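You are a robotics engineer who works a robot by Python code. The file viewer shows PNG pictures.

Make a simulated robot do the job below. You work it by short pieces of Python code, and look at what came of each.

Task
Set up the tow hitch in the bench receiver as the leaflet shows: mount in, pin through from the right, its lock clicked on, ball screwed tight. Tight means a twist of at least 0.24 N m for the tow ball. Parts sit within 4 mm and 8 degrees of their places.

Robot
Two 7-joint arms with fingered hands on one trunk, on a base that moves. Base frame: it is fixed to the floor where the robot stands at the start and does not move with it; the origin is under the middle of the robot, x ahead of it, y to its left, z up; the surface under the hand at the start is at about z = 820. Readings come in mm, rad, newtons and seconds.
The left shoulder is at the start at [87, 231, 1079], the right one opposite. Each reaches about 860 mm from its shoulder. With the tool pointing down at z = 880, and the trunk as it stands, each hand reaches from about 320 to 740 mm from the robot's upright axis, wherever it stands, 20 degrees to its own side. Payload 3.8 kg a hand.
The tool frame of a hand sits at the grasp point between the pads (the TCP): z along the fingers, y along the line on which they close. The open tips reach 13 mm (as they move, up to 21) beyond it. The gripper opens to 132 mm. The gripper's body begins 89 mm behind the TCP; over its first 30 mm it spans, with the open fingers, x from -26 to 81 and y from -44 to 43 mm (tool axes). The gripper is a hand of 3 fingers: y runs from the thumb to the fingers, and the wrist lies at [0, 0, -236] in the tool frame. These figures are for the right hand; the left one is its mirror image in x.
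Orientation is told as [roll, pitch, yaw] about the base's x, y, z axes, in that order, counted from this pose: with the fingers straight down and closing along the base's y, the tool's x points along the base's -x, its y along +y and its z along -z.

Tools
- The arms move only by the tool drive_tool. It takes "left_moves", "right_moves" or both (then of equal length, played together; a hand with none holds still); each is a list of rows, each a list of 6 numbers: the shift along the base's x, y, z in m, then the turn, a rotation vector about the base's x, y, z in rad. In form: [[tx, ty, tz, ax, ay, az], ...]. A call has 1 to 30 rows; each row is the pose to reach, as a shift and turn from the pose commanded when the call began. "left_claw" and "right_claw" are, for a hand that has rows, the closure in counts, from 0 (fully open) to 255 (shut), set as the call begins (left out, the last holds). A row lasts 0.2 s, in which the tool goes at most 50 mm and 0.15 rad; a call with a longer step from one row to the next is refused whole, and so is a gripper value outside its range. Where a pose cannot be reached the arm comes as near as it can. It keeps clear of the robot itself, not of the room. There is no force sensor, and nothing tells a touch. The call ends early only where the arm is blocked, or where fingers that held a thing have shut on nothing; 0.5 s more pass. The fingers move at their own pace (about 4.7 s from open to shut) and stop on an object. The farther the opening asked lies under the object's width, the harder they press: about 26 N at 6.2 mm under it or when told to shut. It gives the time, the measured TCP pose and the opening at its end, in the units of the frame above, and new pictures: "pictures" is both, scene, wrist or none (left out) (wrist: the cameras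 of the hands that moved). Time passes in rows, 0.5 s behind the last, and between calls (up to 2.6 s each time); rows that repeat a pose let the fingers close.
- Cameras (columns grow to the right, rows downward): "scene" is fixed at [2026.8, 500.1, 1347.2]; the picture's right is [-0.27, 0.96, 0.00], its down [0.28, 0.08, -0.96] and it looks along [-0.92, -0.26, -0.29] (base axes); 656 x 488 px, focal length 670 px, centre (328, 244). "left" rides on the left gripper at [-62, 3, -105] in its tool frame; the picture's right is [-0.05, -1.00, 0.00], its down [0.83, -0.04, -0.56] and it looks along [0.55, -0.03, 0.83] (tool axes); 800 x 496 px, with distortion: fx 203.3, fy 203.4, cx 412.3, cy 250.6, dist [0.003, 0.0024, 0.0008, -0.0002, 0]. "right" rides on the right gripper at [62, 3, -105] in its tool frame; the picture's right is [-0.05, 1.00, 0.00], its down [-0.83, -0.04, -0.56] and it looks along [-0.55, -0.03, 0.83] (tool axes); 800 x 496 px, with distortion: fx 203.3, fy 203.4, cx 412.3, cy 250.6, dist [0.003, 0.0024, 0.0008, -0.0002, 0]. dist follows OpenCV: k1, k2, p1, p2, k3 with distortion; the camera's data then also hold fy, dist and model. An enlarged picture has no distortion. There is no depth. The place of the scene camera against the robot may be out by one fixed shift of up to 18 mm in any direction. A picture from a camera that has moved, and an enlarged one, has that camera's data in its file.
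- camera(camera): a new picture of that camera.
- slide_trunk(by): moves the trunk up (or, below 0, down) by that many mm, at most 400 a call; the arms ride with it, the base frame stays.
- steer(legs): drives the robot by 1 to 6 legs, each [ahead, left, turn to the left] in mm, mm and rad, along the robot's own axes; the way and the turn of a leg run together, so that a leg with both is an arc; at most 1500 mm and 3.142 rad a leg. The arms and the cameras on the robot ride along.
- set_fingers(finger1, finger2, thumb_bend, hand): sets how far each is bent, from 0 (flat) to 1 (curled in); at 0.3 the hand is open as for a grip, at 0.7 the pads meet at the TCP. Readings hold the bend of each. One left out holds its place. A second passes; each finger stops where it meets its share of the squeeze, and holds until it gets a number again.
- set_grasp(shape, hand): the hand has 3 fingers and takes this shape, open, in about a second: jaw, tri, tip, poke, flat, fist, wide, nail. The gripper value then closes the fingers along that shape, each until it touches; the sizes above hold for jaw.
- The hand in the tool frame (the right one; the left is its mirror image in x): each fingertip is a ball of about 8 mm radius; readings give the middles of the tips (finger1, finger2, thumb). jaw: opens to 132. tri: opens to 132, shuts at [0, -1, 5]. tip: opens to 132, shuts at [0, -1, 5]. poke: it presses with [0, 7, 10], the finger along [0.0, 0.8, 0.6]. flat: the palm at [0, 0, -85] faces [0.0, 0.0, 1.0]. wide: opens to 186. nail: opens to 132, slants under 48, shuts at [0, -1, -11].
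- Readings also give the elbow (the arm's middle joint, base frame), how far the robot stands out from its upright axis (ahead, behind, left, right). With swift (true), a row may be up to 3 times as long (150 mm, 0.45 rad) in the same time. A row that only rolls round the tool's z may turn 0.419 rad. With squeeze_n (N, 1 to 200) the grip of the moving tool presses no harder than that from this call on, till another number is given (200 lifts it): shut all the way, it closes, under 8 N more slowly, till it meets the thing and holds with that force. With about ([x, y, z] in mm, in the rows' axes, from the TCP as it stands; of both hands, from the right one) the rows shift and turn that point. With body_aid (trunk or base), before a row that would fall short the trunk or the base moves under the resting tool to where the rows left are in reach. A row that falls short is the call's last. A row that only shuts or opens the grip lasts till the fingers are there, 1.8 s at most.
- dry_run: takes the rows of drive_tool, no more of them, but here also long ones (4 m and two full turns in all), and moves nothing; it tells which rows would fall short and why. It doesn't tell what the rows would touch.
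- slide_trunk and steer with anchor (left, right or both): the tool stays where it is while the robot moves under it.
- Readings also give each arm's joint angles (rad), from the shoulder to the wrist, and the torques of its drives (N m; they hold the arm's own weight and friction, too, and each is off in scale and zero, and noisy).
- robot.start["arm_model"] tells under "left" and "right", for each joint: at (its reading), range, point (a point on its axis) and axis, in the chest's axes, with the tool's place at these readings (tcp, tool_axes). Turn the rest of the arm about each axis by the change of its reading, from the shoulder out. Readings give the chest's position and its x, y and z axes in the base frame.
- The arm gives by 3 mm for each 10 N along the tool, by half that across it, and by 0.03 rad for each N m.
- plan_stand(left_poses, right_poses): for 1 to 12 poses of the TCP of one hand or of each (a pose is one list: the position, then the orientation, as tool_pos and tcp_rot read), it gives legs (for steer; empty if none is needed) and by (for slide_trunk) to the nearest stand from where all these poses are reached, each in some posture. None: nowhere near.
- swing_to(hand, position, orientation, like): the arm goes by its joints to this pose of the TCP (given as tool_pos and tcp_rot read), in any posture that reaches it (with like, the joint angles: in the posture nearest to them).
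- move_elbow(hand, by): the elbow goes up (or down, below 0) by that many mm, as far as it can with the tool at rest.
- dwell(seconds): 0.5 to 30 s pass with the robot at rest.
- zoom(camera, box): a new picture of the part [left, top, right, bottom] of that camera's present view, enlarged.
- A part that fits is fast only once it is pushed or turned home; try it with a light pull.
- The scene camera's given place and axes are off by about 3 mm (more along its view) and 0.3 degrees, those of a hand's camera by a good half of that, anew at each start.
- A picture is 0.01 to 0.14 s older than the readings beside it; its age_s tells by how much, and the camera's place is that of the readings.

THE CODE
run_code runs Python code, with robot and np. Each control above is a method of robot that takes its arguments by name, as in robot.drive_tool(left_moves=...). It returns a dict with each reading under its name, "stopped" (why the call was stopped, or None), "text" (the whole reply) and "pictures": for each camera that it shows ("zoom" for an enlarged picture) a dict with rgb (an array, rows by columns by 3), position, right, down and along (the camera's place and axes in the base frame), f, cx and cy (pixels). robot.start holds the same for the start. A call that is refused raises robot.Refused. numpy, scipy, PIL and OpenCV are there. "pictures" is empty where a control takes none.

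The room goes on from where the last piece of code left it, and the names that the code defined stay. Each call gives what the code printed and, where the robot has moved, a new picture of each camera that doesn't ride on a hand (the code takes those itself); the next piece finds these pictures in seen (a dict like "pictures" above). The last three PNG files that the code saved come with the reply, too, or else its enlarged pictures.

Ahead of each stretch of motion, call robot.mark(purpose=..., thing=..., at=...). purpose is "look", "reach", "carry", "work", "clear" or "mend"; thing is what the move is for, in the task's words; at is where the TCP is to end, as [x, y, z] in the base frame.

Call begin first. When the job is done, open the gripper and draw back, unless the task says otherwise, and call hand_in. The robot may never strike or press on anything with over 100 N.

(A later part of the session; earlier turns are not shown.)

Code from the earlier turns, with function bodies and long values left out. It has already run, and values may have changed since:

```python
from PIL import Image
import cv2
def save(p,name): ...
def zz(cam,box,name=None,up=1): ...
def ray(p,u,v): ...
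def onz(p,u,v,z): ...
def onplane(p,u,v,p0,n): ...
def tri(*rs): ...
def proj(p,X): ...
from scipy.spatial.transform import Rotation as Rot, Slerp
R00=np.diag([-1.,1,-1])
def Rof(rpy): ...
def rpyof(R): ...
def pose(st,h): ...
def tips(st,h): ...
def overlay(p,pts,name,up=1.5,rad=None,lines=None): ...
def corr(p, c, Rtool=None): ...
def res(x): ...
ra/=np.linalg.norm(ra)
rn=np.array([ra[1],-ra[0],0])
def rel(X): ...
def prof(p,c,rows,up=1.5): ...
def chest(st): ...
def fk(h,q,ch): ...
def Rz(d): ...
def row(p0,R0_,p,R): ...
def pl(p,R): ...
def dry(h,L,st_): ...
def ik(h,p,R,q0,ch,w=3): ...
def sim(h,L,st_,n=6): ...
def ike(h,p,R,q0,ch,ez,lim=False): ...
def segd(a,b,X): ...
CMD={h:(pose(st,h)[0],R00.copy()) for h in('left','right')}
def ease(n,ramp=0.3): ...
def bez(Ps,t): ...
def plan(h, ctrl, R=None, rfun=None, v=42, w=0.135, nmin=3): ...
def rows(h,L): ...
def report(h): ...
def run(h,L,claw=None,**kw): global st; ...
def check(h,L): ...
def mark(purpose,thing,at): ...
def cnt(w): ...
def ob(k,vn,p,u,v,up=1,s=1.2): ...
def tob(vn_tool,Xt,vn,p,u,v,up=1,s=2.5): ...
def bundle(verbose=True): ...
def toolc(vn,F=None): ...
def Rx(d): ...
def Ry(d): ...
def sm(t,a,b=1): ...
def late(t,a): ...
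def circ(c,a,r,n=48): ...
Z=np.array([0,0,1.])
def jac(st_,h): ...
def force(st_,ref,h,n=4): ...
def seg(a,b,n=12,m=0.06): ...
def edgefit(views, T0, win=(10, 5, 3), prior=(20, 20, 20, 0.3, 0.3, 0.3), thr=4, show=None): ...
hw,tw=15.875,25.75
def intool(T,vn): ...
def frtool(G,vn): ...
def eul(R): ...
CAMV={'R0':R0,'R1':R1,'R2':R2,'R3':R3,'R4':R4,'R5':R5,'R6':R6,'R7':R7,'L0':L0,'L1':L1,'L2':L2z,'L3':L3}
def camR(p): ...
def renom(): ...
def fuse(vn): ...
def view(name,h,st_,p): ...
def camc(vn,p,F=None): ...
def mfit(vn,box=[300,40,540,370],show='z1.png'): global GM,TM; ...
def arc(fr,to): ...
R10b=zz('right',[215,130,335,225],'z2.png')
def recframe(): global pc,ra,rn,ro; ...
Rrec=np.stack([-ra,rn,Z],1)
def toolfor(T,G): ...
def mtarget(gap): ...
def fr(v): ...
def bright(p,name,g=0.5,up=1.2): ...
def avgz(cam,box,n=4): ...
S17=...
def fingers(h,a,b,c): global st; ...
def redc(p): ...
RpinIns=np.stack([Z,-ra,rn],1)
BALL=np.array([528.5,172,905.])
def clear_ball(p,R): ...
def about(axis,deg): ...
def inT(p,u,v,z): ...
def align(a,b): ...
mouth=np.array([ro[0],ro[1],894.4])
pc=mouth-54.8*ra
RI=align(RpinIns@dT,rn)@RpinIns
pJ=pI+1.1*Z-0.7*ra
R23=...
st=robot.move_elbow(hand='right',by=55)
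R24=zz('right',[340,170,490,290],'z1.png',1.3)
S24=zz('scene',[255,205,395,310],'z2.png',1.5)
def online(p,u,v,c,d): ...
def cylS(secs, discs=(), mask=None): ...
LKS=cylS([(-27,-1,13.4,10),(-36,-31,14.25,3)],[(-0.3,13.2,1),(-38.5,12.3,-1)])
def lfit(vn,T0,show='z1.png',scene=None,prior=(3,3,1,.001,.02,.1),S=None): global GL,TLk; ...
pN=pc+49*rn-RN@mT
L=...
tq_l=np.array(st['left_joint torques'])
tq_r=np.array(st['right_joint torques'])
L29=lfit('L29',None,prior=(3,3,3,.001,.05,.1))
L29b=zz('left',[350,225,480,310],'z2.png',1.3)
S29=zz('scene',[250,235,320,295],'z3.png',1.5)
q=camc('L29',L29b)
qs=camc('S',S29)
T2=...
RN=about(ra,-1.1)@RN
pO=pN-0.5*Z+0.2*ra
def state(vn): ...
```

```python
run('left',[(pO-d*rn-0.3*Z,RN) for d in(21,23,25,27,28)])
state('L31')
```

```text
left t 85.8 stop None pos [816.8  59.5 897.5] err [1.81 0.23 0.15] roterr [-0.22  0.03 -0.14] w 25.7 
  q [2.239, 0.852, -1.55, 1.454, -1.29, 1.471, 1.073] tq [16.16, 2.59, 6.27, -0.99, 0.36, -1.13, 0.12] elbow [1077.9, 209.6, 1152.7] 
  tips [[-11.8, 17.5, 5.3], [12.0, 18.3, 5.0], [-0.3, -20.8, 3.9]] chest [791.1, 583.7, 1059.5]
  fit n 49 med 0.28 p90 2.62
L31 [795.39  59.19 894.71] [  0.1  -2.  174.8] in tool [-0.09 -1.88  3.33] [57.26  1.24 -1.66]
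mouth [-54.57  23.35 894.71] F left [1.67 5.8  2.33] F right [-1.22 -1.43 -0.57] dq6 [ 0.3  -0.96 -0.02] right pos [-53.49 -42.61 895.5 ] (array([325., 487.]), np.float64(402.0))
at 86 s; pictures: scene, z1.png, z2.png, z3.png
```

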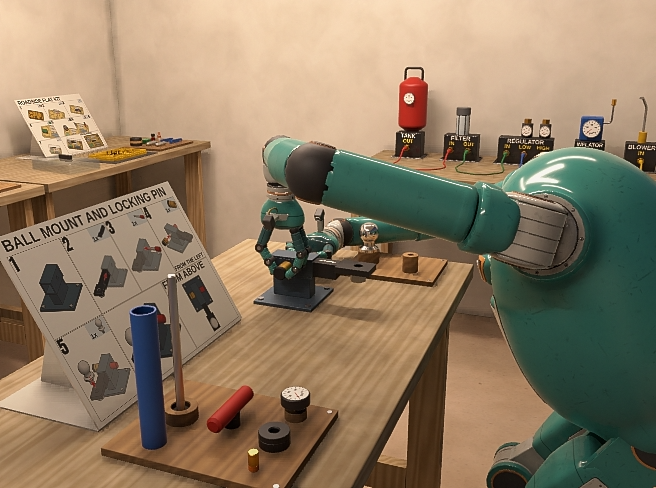

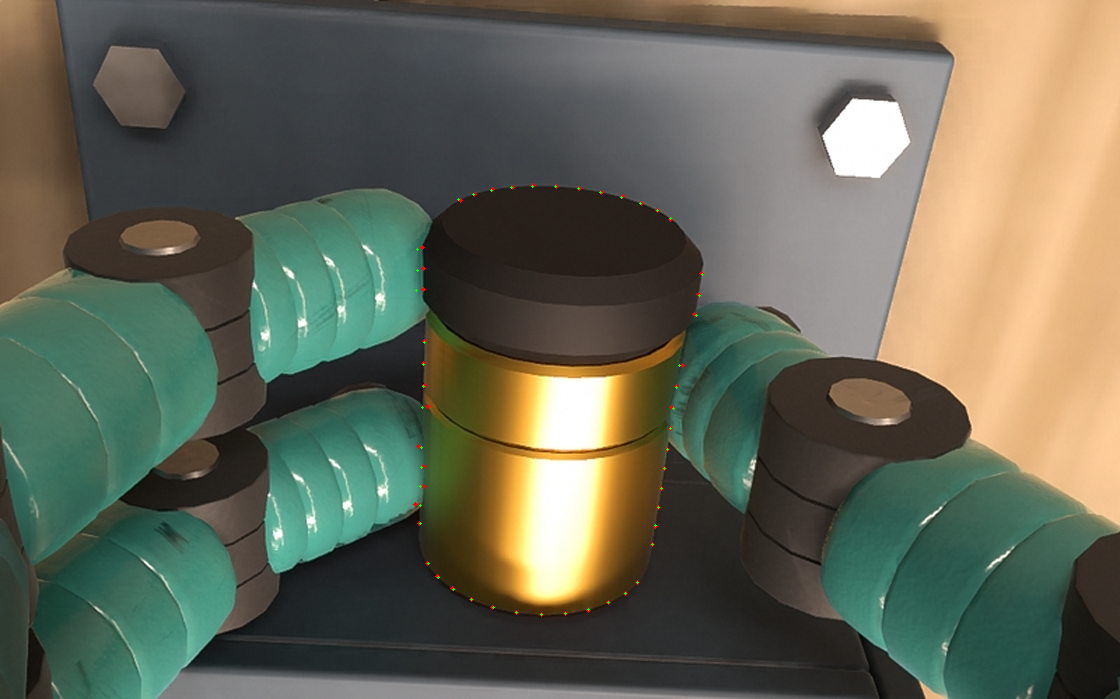

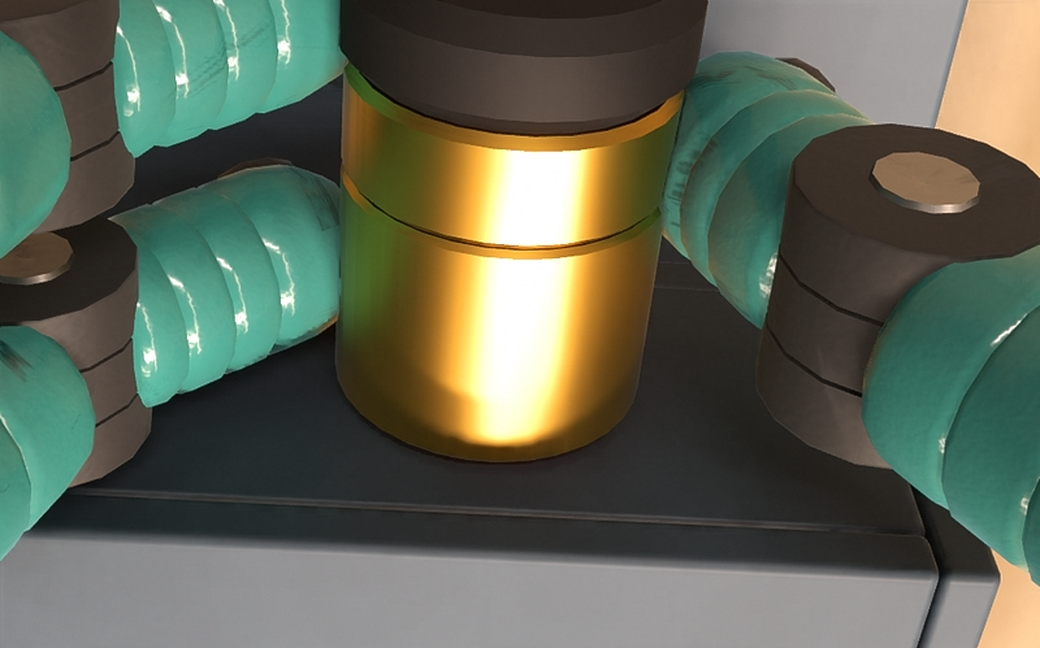

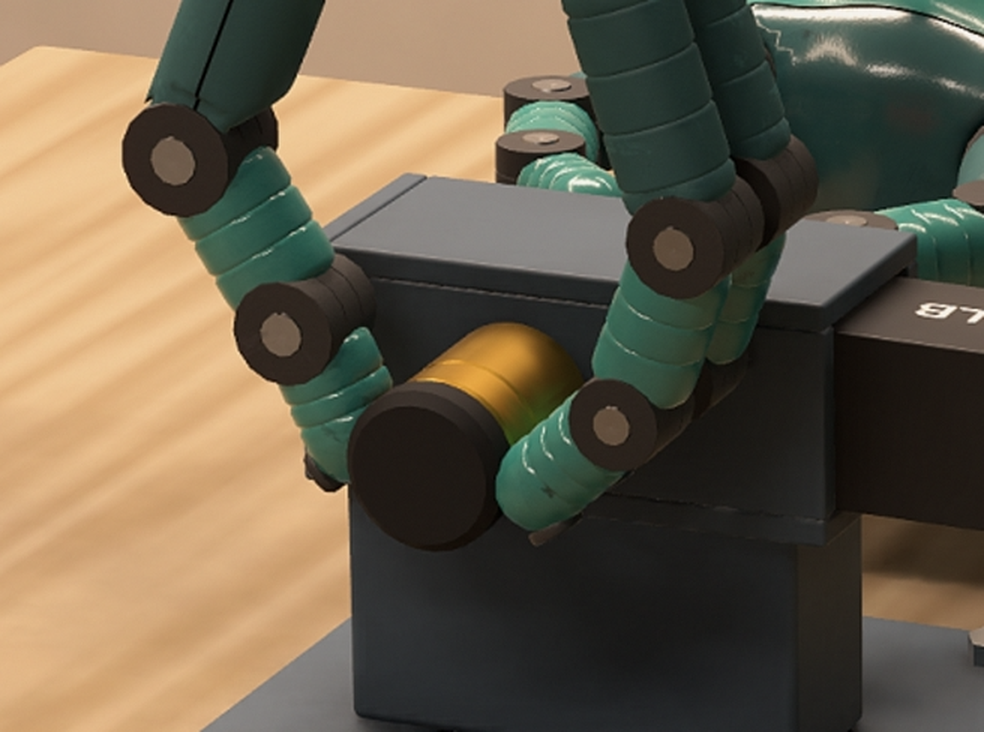

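```python
def run2(Ll,Lr,**kw):
    global st
    st=robot.drive_tool(left_moves=rows('left',Ll),right_moves=rows('right',Lr),**kw); CMD['left']=Ll[-1]; CMD['right']=Lr[-1]; report('left'); report('right')
    if st['stopped']: print(st['text'])
R31=zz('right',[330,150,500,280]); view('R31','right',st,R31)
run2([(pO-d*rn-0.3*Z,RN) for d in(28.5,29,29.5)],[(pJ+d*rn,RI) for d in(71.5,73.5,75)])
state('L32'); R32=zz('right',[330,150,500,280],'z1.png',1.3); view('R32','right',st,R32)
```

```text
left t 86.9 stop None pos [814.1  59.1 898.4] err [ 0.61 -0.3   1.05] roterr [-0.39  0.1  -0.19] w 27.8 
  q [2.241, 0.848, -1.55, 1.452, -1.29, 1.473, 1.077] tq [15.37, 1.92, 5.91, -0.69, 0.58, -0.82, 0.09] elbow [1073.8, 209.0, 1152.7] 
  tips [[-11.7, 19.9, 5.8], [12.3, 20.2, 5.5], [0.5, -20.7, 5.2]] chest [790.9, 583.6, 1059.3]
right t 86.9 stop None pos [735.5  67.4 896.2] err [-1.65  1.84  1.15] roterr [0.23 0.02 0.13] w 19.1 
  q [1.194, 0.834, -0.656, 1.44, 2.601, -0.913, 0.033] tq [11.67, 3.88, 8.21, 5.02, 0.72, 0.18, 0.26] elbow [360.7, 353.9, 889.7] 
  tips [[12.4, 15.9, 6.3], [-12.0, 16.2, 5.7], [0.3, -16.4, 5.3]] chest [790.9, 583.6, 1059.3]
  fit n 48 med 0.34 p90 1.8
L32 [794.46  59.99 895.75] [  0.26  -2.02 175.17] in tool [-1.87 -1.09  3.6 ] [57.27  0.88 -1.66]
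mouth [-53.86  22.36 895.75] F left [0.55 6.04 3.73] F right [-0.44 -3.88  0.58] dq6 [ 0.52 -0.65 -0.05] right pos [-51.87 -37.04 896.2 ] (array([330., 497.]), np.float64(427.0))
at 87 s; pictures: scene, z2.png, z3.png, z1.png
```

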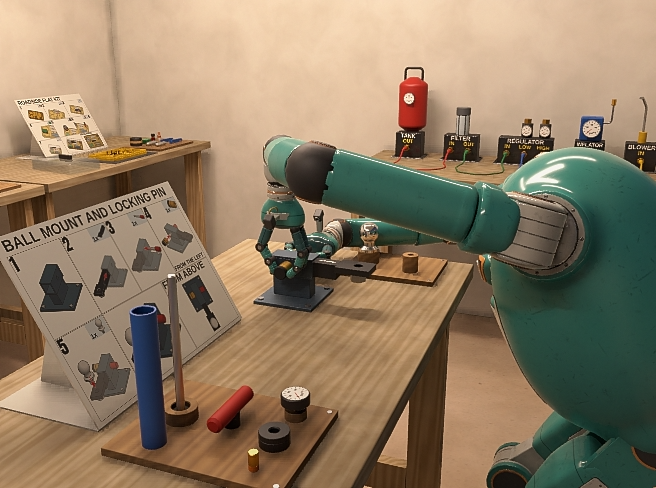

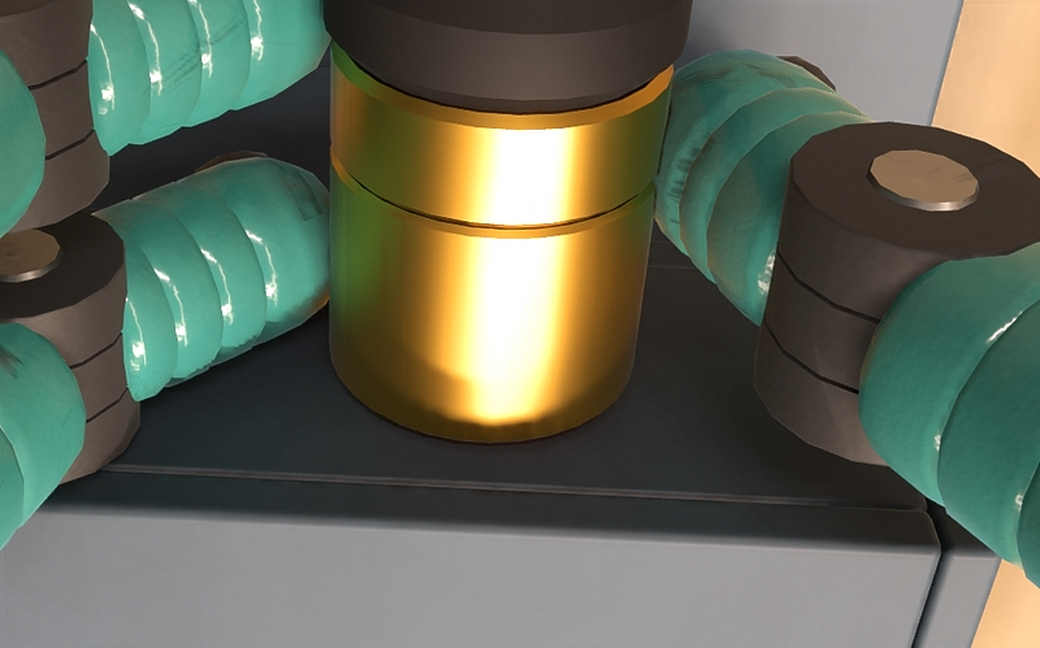

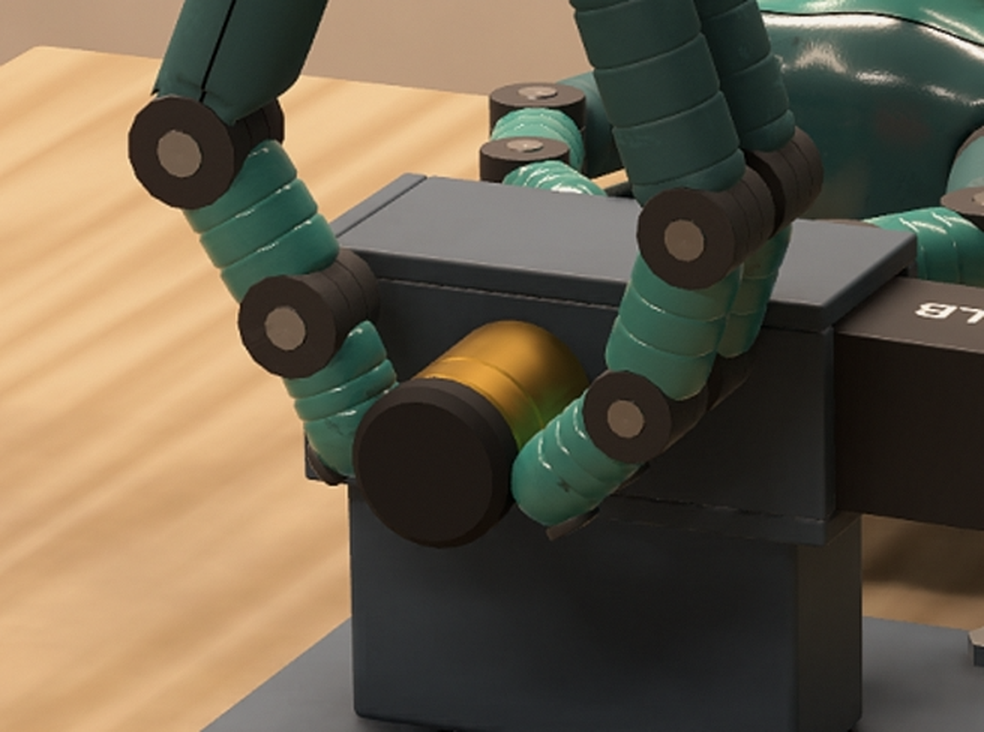

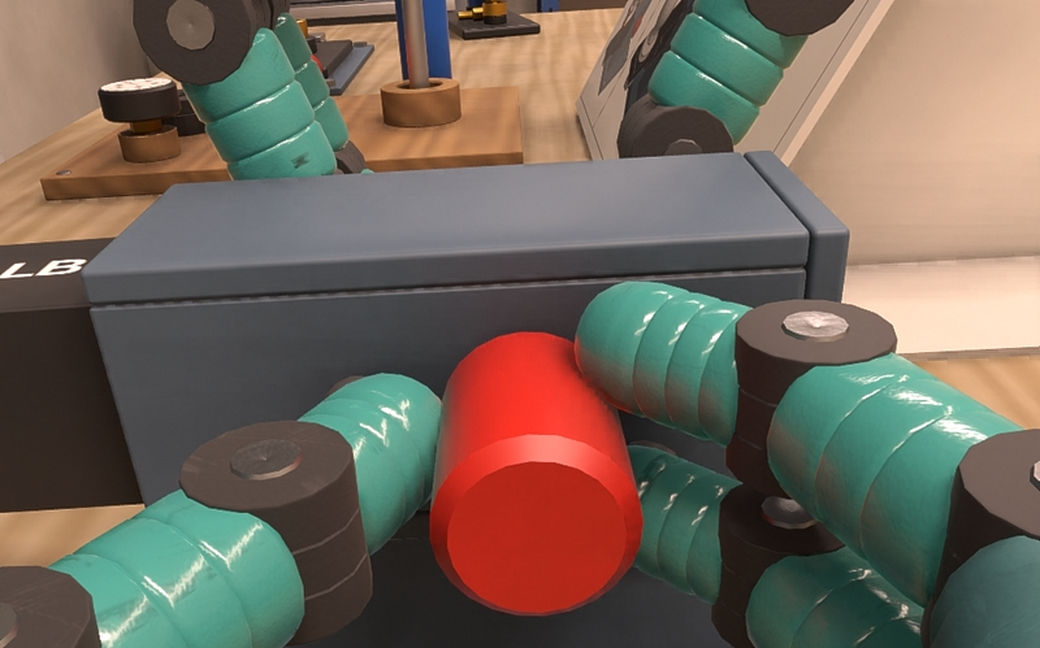

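```python
def ringS(x_,r_,a0=0,a1=2*np.pi,n=40): return [(np.array([x_,r_*np.cos(a),r_*np.sin(a)]),np.array([0,-np.sin(a),np.cos(a)])) for a in np.linspace(a0,a1,n)]
def headtop(p):
    a=p['rgb'].astype(float); m=((a[...,0]>1.9*a[...,1])&(a[...,0]>1.9*a[...,2])&(a[...,1]<1.35*a[...,2]+8)&(a[...,0]>60)).astype(np.uint8)
    n_,lab,stt,_=cv2.connectedComponentsWithStats(m); k=1+stt[1:,4].argmax(); ys,xs=np.nonzero(lab==k); return xs.min(),xs.max(),ys.min(),ys.max()
# receiver frame: origin on the pin axis, x inward (-ra), y = rn, z up
hh=21.6
RECS=seg([-53,hh,21.5],[34,hh,21.5],14)+seg([41.3,hh-2,21.5],[41.3,-hh+2,21.5],8)+seg([-54.8,hh-2,21.5],[-54.8,-hh+2,21.5],8)+seg([-54.8,-hh,14],[-54.8,-hh,-12],8)+seg([41.3,-hh,20],[41.3,-hh,13],4)+seg([-53,-hh,16.7],[34,-hh,16.7],12)
for vn,p in(('R23',R23),('R24',R24),('R31',R31),('R32',R32)):
    q=camc(vn,p); T=edgefit([(q,RECS)],(pc,Rrec),win=(14,8,4),prior=(2,2,2,.002,.002,.002),thr=8,show=['z1.png'])
    b=headtop(p); best=[]
    for g in np.arange(-3,10,.1):
        c1=T[0]-(hh+g+30.2)*rn; c2=T[0]-(hh+g+1)*rn; u1=proj(q,np.array(circ(c1,rn,11.5))); u2=proj(q,np.array(circ(c2,rn,11.5)))
        best.append((g,u1[:,1].max()-b[3]-.5,u2[:,1].min()-b[2]+.5))
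    best=np.array(best); print(vn,fr(T[0]-pc),'gap',best[np.abs(best[:,1]).argmin(),0].round(1),best[np.abs(best[:,2]).argmin(),0].round(1),'tcp',(toolc(vn)[0]-T[0])@rn)
```

```text
fit n 54 med 0.28 p90 1.06
R23 [-0.34 -0.97  0.06] gap 3.3 2.1 tcp -45.2731175813361
  fit n 54 med 0.33 p90 1.09
R24 [-0.43 -0.3  -0.47] gap -0.4 -0.7 tcp -40.51176478429018
  fit n 54 med 0.23 p90 0.7
R31 [-0.18 -0.87  0.16] gap 0.4 0.1 tcp -41.786165013287246
  fit n 53 med 0.31 p90 1.01
R32 [0.86 0.28 0.61] gap 1.4 1.2 tcp -36.85281342363869
at 87 s; pictures: z1.png
```

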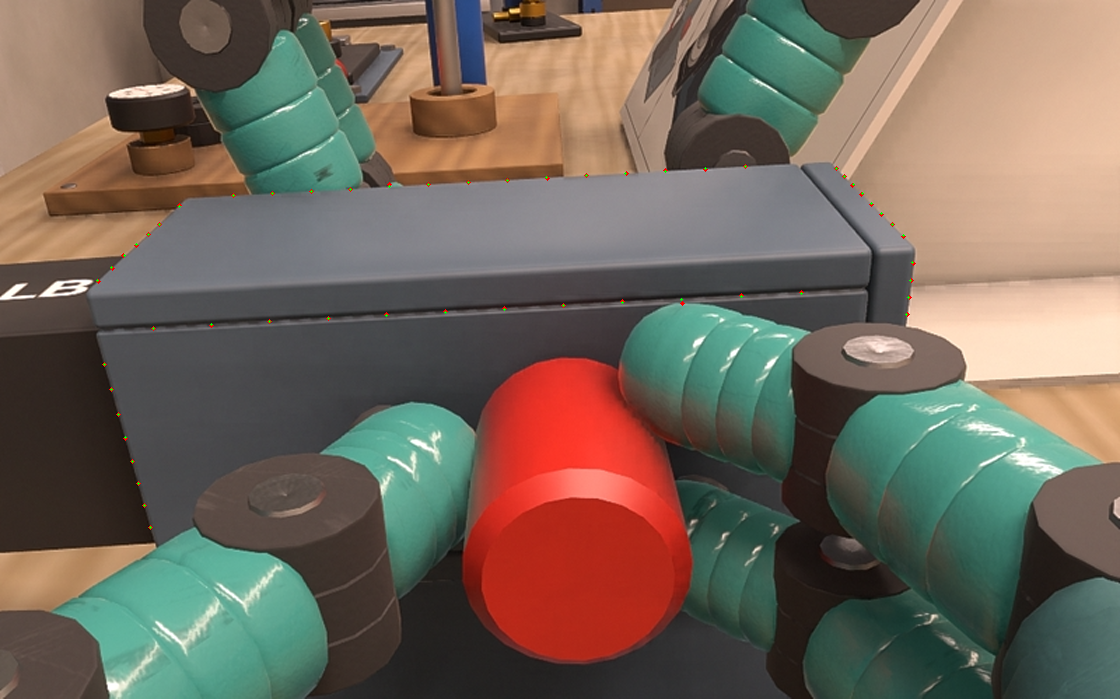

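```python
p=avgz('scene',[180,272,220,312]); save(p,'z0.png'); bright(p,'z1.png',g=0.7,up=1.6); LF=p
l_=robot.camera(camera='left')['pictures']['left']; save(l_,'l.png')
```

```text
at 87 s; pictures: z0.png, z1.png, l.png
```

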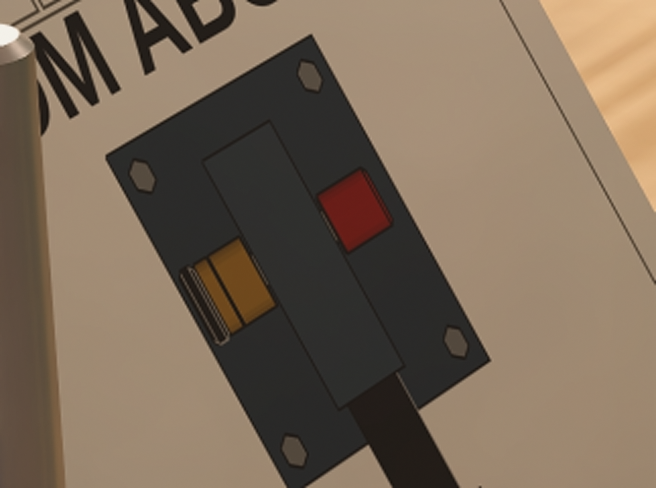

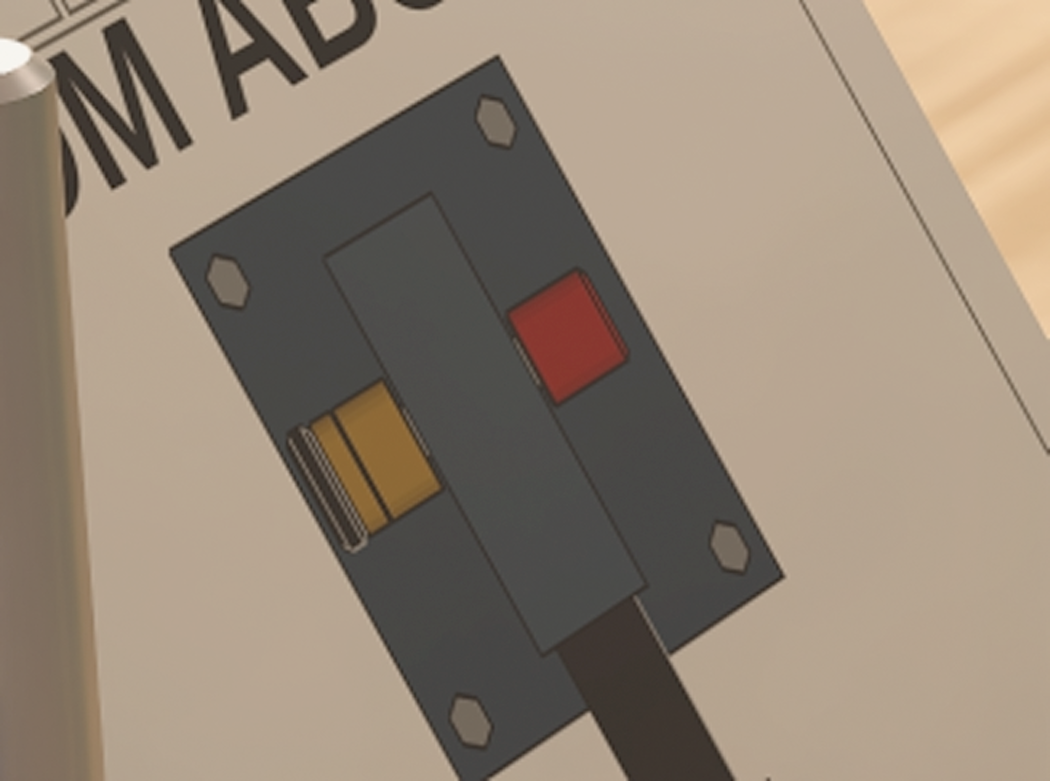

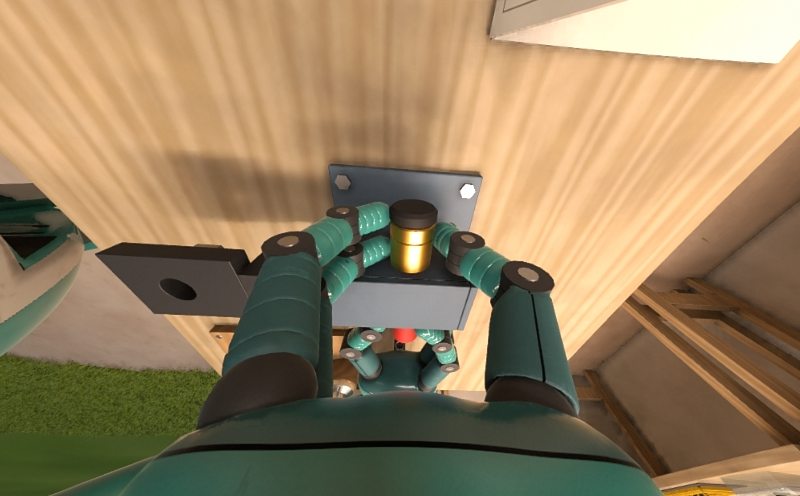

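```python
def pingap(vn):
    p=zz('right',[330,150,500,280]); view(vn,'right',st,p)
    q=camc(vn,p); T=edgefit([(q,RECS)],(pc,Rrec),win=(14,8,4),prior=(2,2,2,.002,.002,.002),thr=8,show=['z1.png'])
    b=headtop(p); best=[]
    for g in np.arange(-3,10,.1):
        c1=T[0]-(hh+g+30.2)*rn; c2=T[0]-(hh+g+1)*rn; u1=proj(q,np.array(circ(c1,rn,11.5))); u2=proj(q,np.array(circ(c2,rn,11.5)))
        best.append((g,u1[:,1].max()-b[3]-.5,u2[:,1].min()-b[2]+.5))
    best=np.array(best); print(vn,fr(T[0]-pc),'gap',best[np.abs(best[:,1]).argmin(),0].round(1),best[np.abs(best[:,2]).argmin(),0].round(1),'tcp',(toolc(vn)[0]-T[0])@rn)
mark('work','lock',pO-22*rn)
run('left',[(pO-d*rn-0.3*Z,RN) for d in(28,26,24,22.5,22)])
state('L33'); pingap('R33')
```

```text
left t 88.4 stop None pos [817.8  60.4 897.8] err [-3.16  1.68  0.45] roterr [-0.31  0.32 -0.54] w 26.2 
  q [2.238, 0.862, -1.548, 1.464, -1.288, 1.47, 1.07] tq [15.38, 7.34, 4.97, -1.77, -0.29, 0.63, 0.08] elbow [1080.8, 207.8, 1151.0] 
  tips [[-11.6, 17.1, 4.4], [12.6, 17.3, 4.2], [-0.2, -22.9, 4.4]] chest [790.6, 583.6, 1059.3]
  fit n 49 med 0.31 p90 2.23
L33 [797.29  58.75 895.49] [  0.18  -1.29 174.56] in tool [-0.47 -3.24  2.91] [57.28  1.18 -0.67]
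mouth [-54.83  25.28 895.49] F left [ 0.34 -3.96 -0.43] F right [-1.16 -1.98  0.42] dq6 [-0.35  0.8  -0.06] right pos [-53.27 -37.01 895.  ] (array([324., 489.]), np.float64(422.0))
  fit n 53 med 0.31 p90 1.09
R33 [ 0.38 -1.05  0.06] gap -0.3 -0.6 tcp -35.94359872295202
at 88 s; pictures: scene, z2.png, z3.png, z1.png
```

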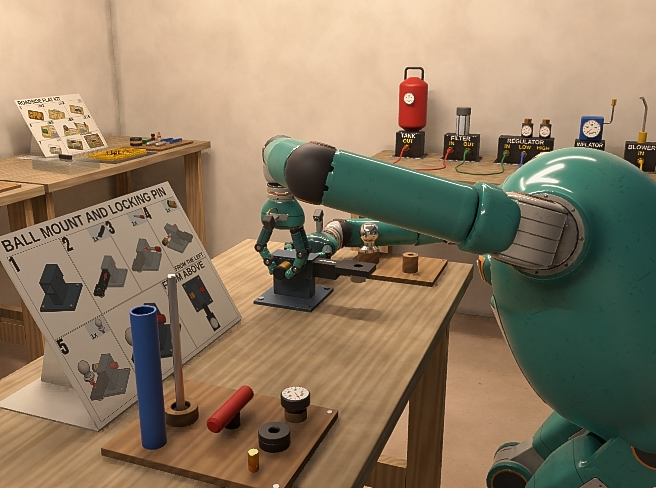

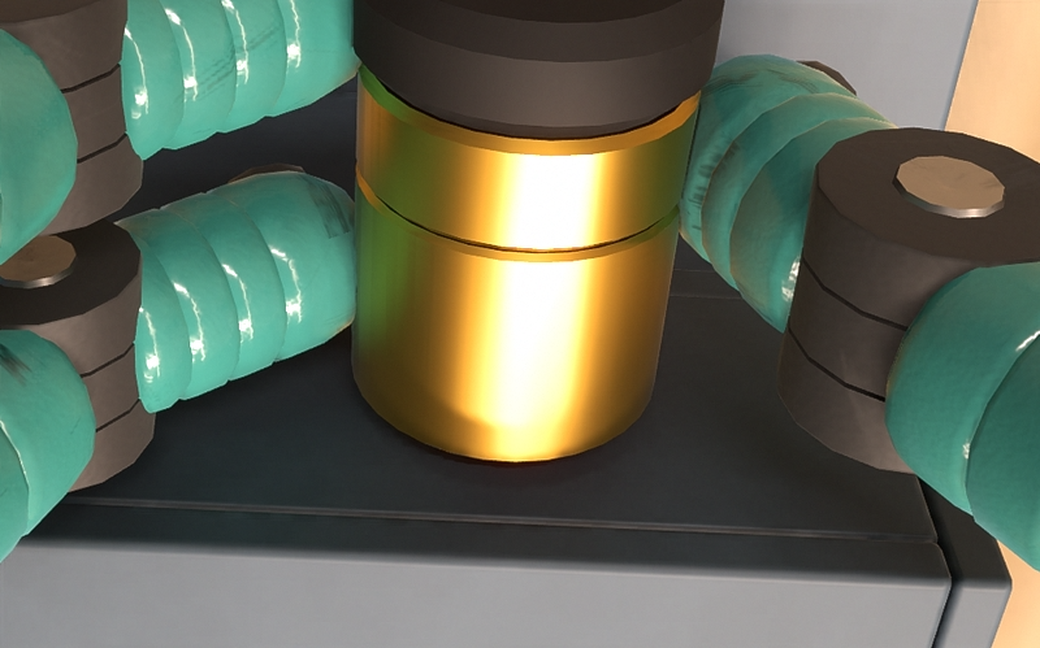

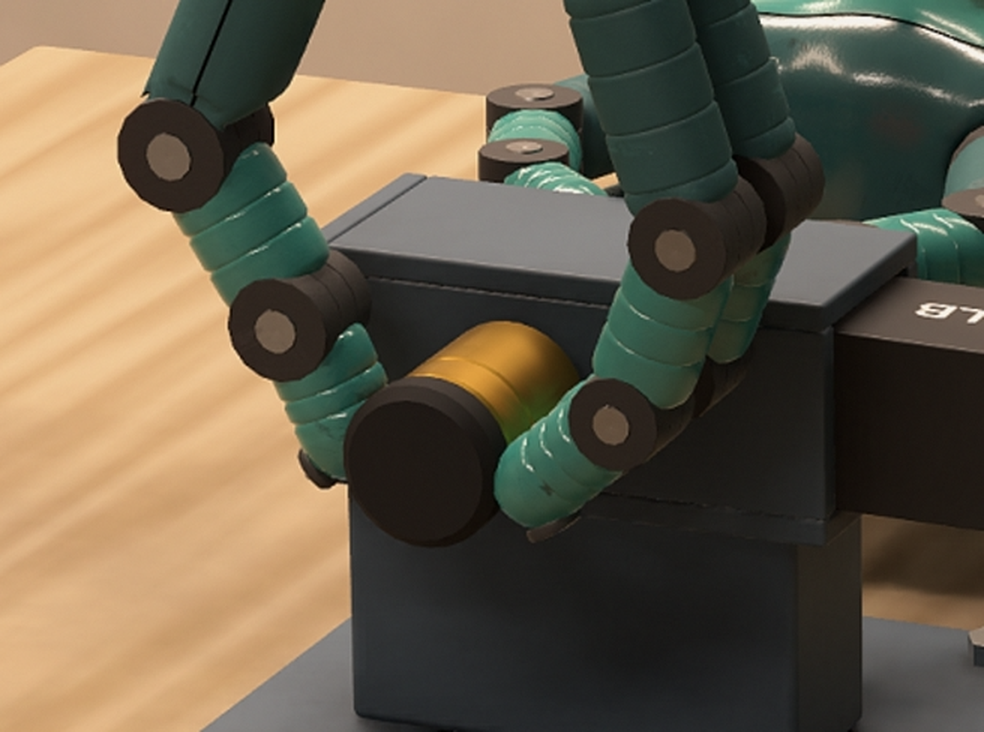

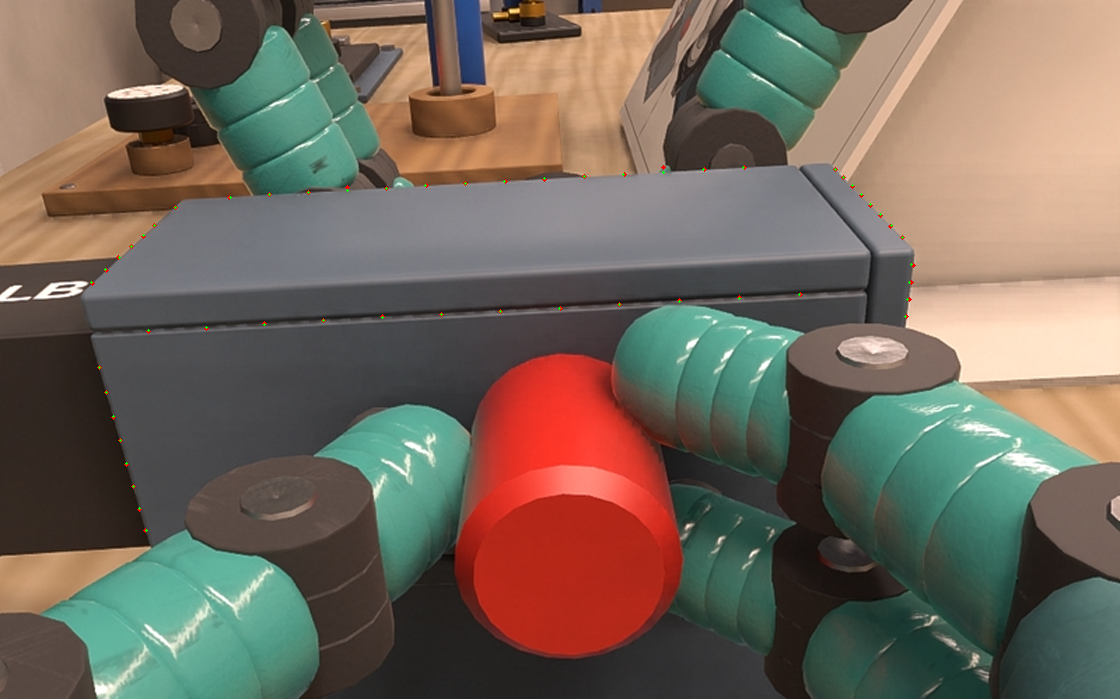

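```python
src=np.array([(324,257),(432,192),(648,586),(543,657)],np.float32); src=(src+.5)/1.6-.5
s_=8; dst=np.array([(-21.65,0),(21.65,0),(21.65,96),(-21.65,96)],np.float32)*s_+np.array([560,-100],np.float32)
Hm=cv2.getPerspectiveTransform(src,dst); W=cv2.warpPerspective(LF['rgb'],Hm,(1100,480),flags=cv2.INTER_CUBIC)
Image.fromarray((255*(W/255.)**.6).astype(np.uint8)).save('z1.png')
from scipy.signal import find_peaks
g=W.astype(float).sum(2); yc=int(41.3*8-100)
for nm,(a,b) in {'axis':(yc-25,yc+25),'off':(yc+60,yc+75),'far':(yc+130,yc+200)}.items():
    pr=g[a:b].mean(0); pk,_=find_peaks(-pr,prominence=6); print(nm,(pk-560)/8)
pl_=zz('left',[345,195,475,350],'z2.png',1.4); L33b=pl_
```

```text
axis [-65.38 -62.62 -59.5  -57.5  -55.   -52.88 -47.75 -44.5  -41.12 -24.
 -21.62  20.88  23.62  53.25  55.5   64.75]
off [-65.38 -62.5  -59.38 -57.5  -55.   -52.88 -47.62 -44.5  -41.5  -41.12
 -23.75  23.38  53.25  55.5   64.62]
far [-65.25 -22.12  21.5   64.75]
at 88 s; pictures: z1.png, z2.png
```

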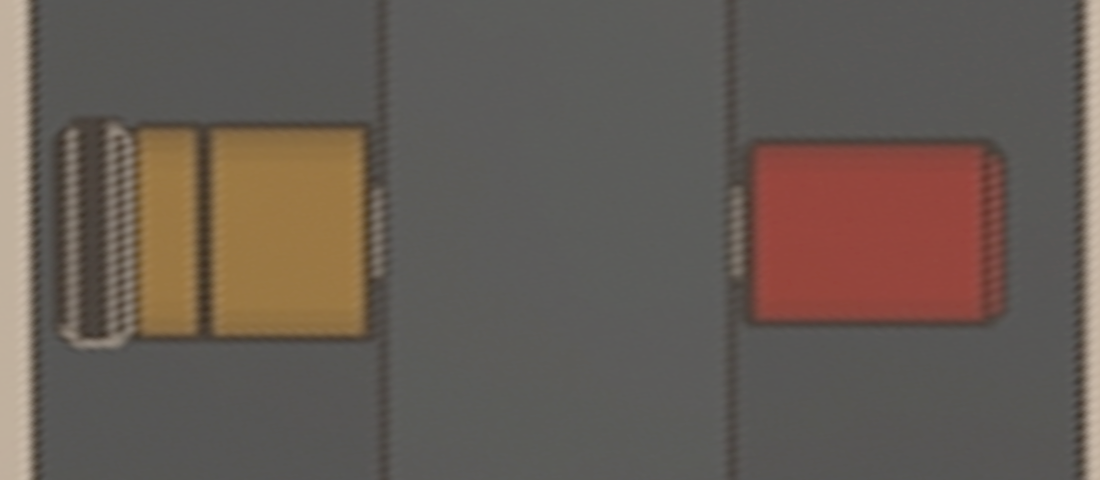

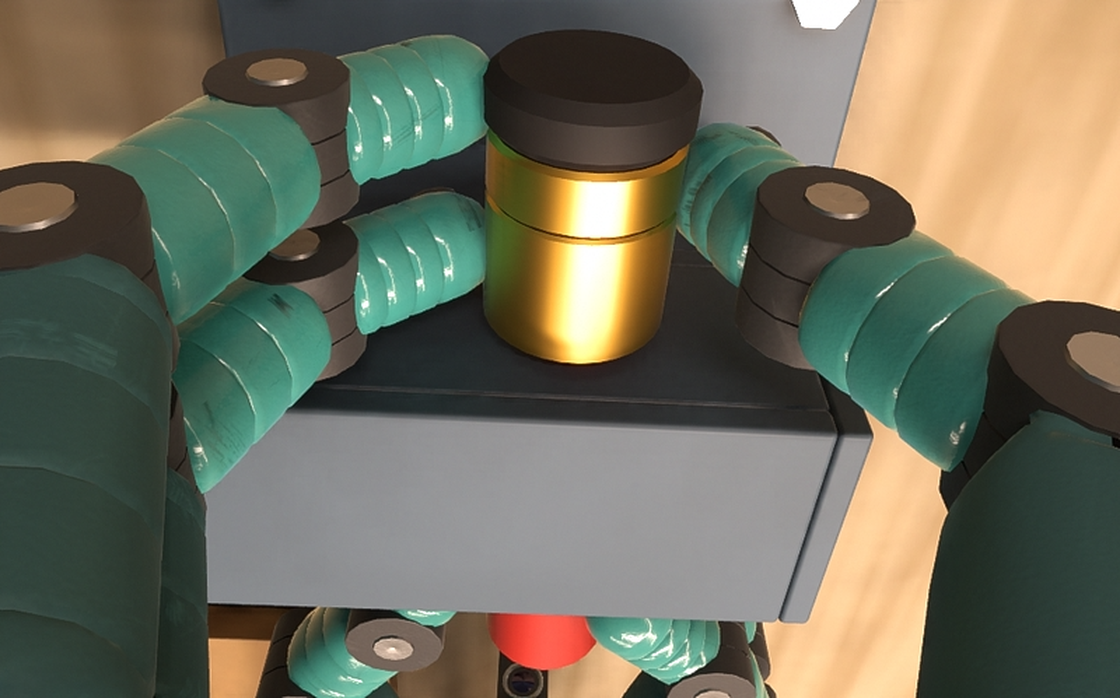

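```python
mark('clear','pin',CMD['right'][0])
run2([(pO-d*rn-0.6*Z,RN) for d in(24.5,26.7)],[(pJ+d*rn,RI) for d in(74,73)],right_claw=cnt(40))
park=np.array([960,140,1010.])
mark('clear','lock',park)
run('left',[CMD['left']],claw=cnt(48))
p0_=CMD['left'][0]
L=plan('left',[p0_+25*rn+50*Z,park],v=35); c=check('left',L); print(c)
if c.startswith('every'): run('left',L)
pingap('R34')
S34=zz('scene',[255,205,395,310],'z2.png',1.5)
L34=robot.camera(camera='left')['pictures']['left']; save(L34,'l.png'); view('L34','left',st,L34)
```

```text
left t 89.3 stop None pos [816.1  58.3 897.4] err [-0.18 -0.85  0.35] roterr [-0.32  0.15 -0.31] w 26.3 
  q [2.238, 0.852, -1.548, 1.454, -1.29, 1.471, 1.073] tq [15.31, 3.76, 5.41, -0.93, 0.2, -0.28, 0.14] elbow [1076.7, 207.2, 1154.9] 
  tips [[-11.8, 20.0, 6.0], [11.9, 19.8, 6.3], [-0.7, -19.6, 4.9]] chest [791.1, 583.8, 1059.9]
right t 89.3 stop None pos [735.   65.5 895. ] err [-0.15 -0.24 -0.05] roterr [0.24 0.02 0.07] w 32.8 
  q [1.169, 0.803, -0.6, 1.435, 2.534, -0.937, 0.073] tq [10.59, 4.99, 8.04, 4.53, 0.77, 0.13, 0.15] elbow [368.4, 355.4, 879.6] 
  tips [[11.9, 23.9, 6.2], [-12.0, 23.2, 5.2], [-0.2, -26.8, 3.2]] chest [791.1, 583.8, 1059.9]
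left t 90.6 stop None pos [815.2  58.  897.6] err [-1.08 -1.15  0.55] roterr [-0.32  0.21 -0.31] w 47.8 
  q [2.238, 0.852, -1.548, 1.454, -1.29, 1.471, 1.073] tq [15.05, 5.42, 5.35, -1.27, 0.1, -0.04, 0.1] elbow [1075.9, 209.6, 1150.9] 
  tips [[-12.3, 32.7, 5.8], [12.1, 32.2, 6.0], [0.0, -32.1, 4.5]] chest [791.0, 583.8, 1059.9]
every row is in reach
left fingertips at the last pose, as now bent (base frame): [[973.0, 171.0, 1004.0], [949.0, 173.0, 1004.0], [957.0, 107.0, 1006.0]]
left t 92.6 stop None pos [ 960.2  140.5 1010.7] err [0.2 0.5 0.7] roterr [-0.26  0.2  -0.31] w 47.8 
  q [2.395, 1.365, -1.457, 1.864, -1.133, 1.679, 1.049] tq [10.66, 0.01, 5.04, -1.89, 0.17, 0.03, 0.07] elbow [1212.3, 294.0, 1199.9] 
  tips [[-12.3, 32.7, 5.8], [12.1, 32.7, 6.1], [0.0, -32.1, 4.5]] chest [790.6, 582.8, 1059.3]
  fit n 52 med 0.26 p90 0.89
R34 [-0.16 -0.87 -0.25] gap 2.6 3.2 tcp -36.39069564471671
at 93 s; pictures: scene, z1.png, z2.png, l.png
```

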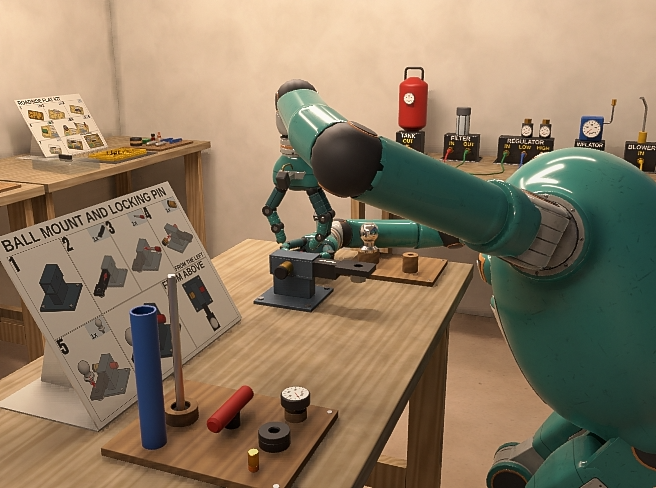

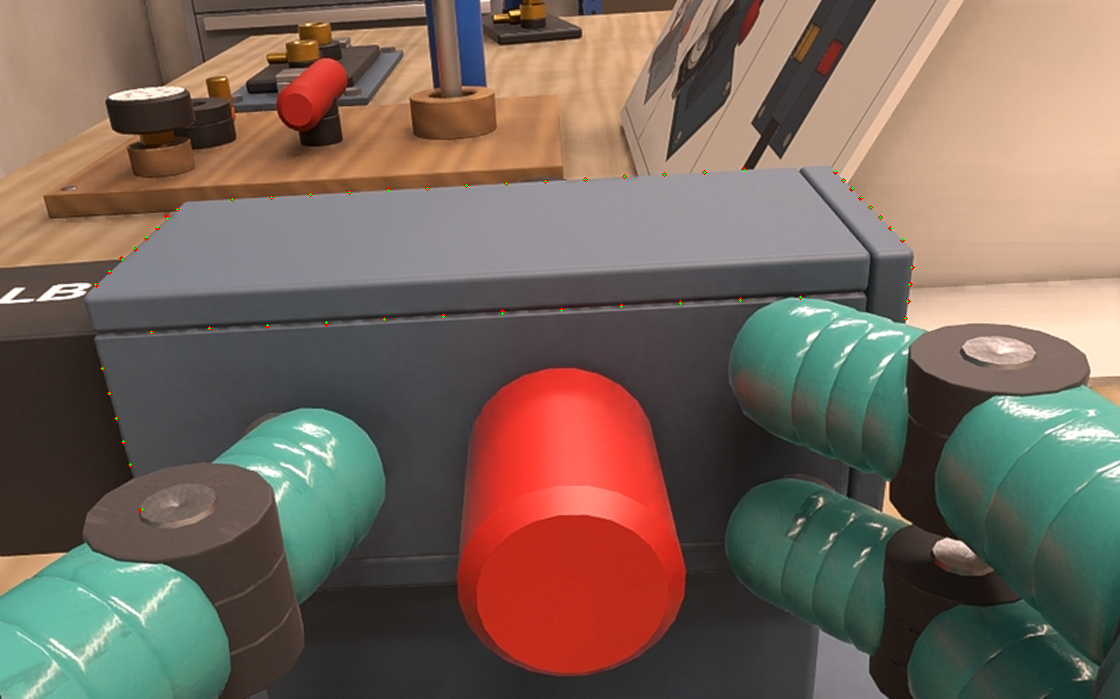

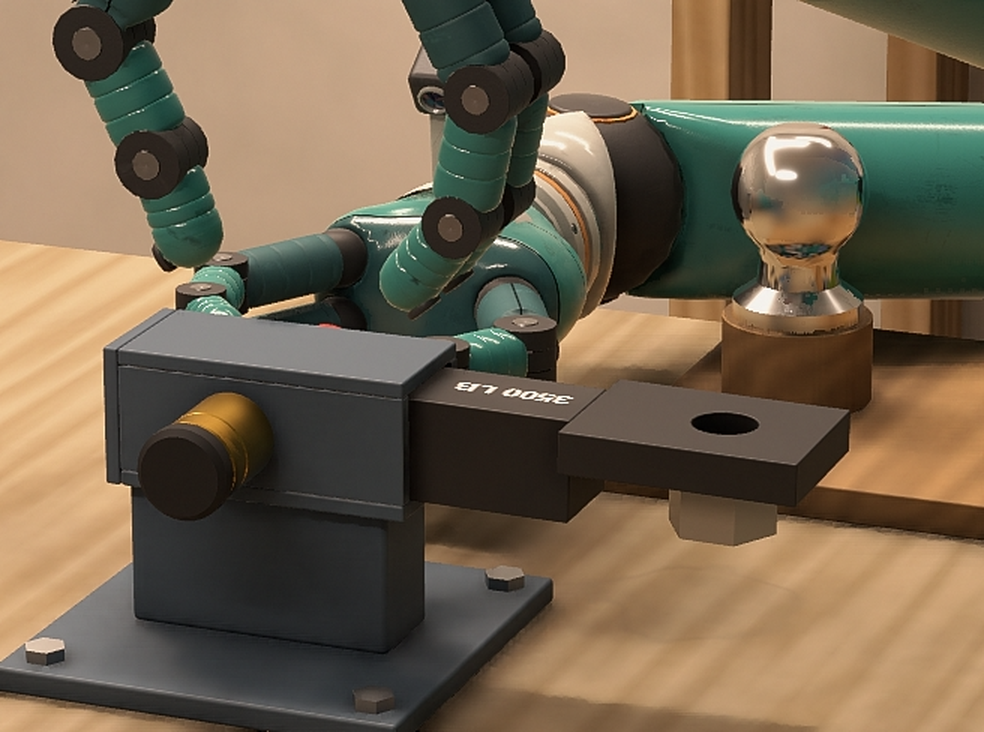

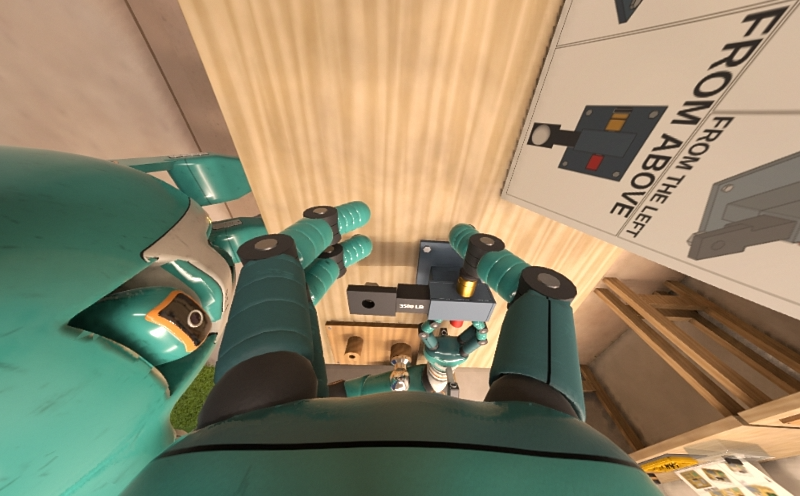

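```python
L34a=zz('left',[335,255,505,335])
TS=seg([-29.2,-tw,0],[42.3,-tw,0],14)+seg([-29.2,tw,-12.7],[42.3,tw,-12.7],14)+seg([-29.2,tw,0],[-29.2,-tw,0],10)+ringS(0,0,n=0)+[(np.array([9.9*np.cos(a),9.9*np.sin(a),0]),np.array([-np.sin(a),np.cos(a),0])) for a in np.linspace(0,6.2,30)]+seg([-29.2,tw,0],[42.3,tw,0],14)
Tm0=(mouth+92.4*ra+Z*(908.6-894.4),Rrec@Ry(-1))
TT=edgefit([(camc('L34',L34a),TS),(camc('S',S34),TS)],Tm0,win=(8,5,3),prior=(3,3,3,.02,.02,.02),thr=6,show=['z1.png','z2.png']); print(TT[0],rel(TT[0]),eul(TT[1]))
def sphS(r_,a0=-2.3,a1=2.3):
    def S(T,p):
        c=T[1].T@(p['position']-T[0]); D=np.linalg.norm(c); n_=c/D; u=Z-n_*(Z@n_); u/=np.linalg.norm(u); v=np.cross(n_,u); k=r_*r_/D; rr=np.sqrt(r_*r_-k*k)
        return [(k*n_+rr*(np.cos(a)*u+np.sin(a)*v),-np.sin(a)*u+np.cos(a)*v) for a in np.linspace(a0,a1,40)]
    return S
TB=edgefit([(camc('R10',R10b),sphS(23.75)),(camc('R11',CAMV['R11']),sphS(23.75)),(camc('S',S17),sphS(23.75))],(BALL,np.eye(3)),win=(14,8,4),prior=(5,5,5,.001,.001,.001),thr=6,show=['z3.png']); print(TB[0]); BALL=TB[0]
p0_,R0_=CMD['right']
gB=BALL+Z*3.5; YB=135
def rf(t):
    Rt=about(ra,90*sm(t,0.0,0.72))@RpinIns   # ends pointing down
    return Rot.from_rotvec(Rot.from_matrix(R0_@RpinIns.T).as_rotvec()*(1-sm(t,0,.3))).as_matrix()@Rt@Rz(-(90+YB)*late(t,.16))
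print(rf(1),Rz(-95.25+YB)@R00)
L=plan('right',[p0_-25*rn+110*Z,gB+[80,-70,170],gB+120*Z,gB+62*Z],rfun=rf,v=35,w=0.14); print(len(L))
print(check('right',L[1::2]))
sim('right',L[3::4]+L[-1:],st,n=2)
print([round(clear_ball(p-R[:,2]*0,R)) for p,R in L])
```

```text
fit n 155 med 0.34 p90 1.4
[785.61 208.96 908.46] [ 93.68  -0.08 908.46] [ -0.4    0.3  -96.43]
  fit n 114 med 0.44 p90 1.57
[531.56 172.8  905.76]
[[-0.77 -0.64 -0.  ]
 [-0.64  0.77 -0.  ]
 [ 0.   -0.   -1.  ]] [[-0.77 -0.64  0.  ]
 [-0.64  0.77  0.  ]
 [ 0.    0.   -1.  ]]
37
right hand would fall short: row 16, 17, 18 (row 16: joint 7 at its end (1 is at the shoulder); short by 2.0 mm and 1.274 rad; another posture of the arm reaches the last pose; with body_aid the robot looks for a place from which the rows are in reach)
right fingertips at the last pose, as now bent (base frame): [[505.0, 188.0, 968.0], [524.0, 202.0, 969.0], [550.0, 150.0, 970.0]]
right [700.85  75.13 971.39] [ 1.42  1.1  -0.71  1.62  2.4  -0.94  0.46] 0.0 elbow [317. 345. 987.]
right [ 663.83   90.56 1008.96] [ 1.74  1.21 -0.81  1.64  2.15 -1.25  0.51] 0.0 elbow [ 318.  334. 1071.]
right [ 634.21  105.31 1025.31] [ 1.93  1.18 -0.87  1.61  2.   -1.56  0.23] 0.0 elbow [ 337.  319. 1111.]
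right [ 608.24  119.85 1031.7 ] [ 2.04  1.13 -0.91  1.61  1.9  -1.79 -0.18] 0.0 elbow [ 354.  310. 1131.]
right [ 585.02  134.12 1030.96] [ 2.07  1.12 -0.93  1.64  1.84 -1.93 -0.66] 0.0 elbow [ 360.  307. 1137.]
right [ 564.75  147.66 1024.12] [ 2.03  1.15 -0.9   1.71  1.82 -1.99 -1.18] 0.0 elbow [ 351.  312. 1131.]
right [ 548.28  159.54 1011.87] [ 1.96  1.2  -0.84  1.78  1.81 -2.   -1.73] 0.0 elbow [ 334.  324. 1119.]
right [536.49 168.7  994.42] [ 1.88  1.23 -0.79  1.84  1.8  -1.98 -2.27] 0.0 elbow [ 321.  334. 1105.]
right [531.59 172.77 973.09] [ 1.8   1.25 -0.76  1.89  1.77 -1.96 -2.77] 0.0 elbow [ 314.  340. 1091.]
right [531.56 172.8  971.26] [ 1.79  1.25 -0.76  1.89  1.76 -1.96 -2.81] 0.0 elbow [ 313.  340. 1090.]
[18, 21, 44, 70, 90, 104, 115, 115, 113, 112, 111, 111, 112, 111, 100, 89, 79, 69, 60, 51, 43, 36, 29, 22, 16, 11, 5, -1, -7, -13, -18, -24, -27, -29, -30, -31, -31]
at 93 s; pictures: scene, z1.png, z2.png, z3.png
```

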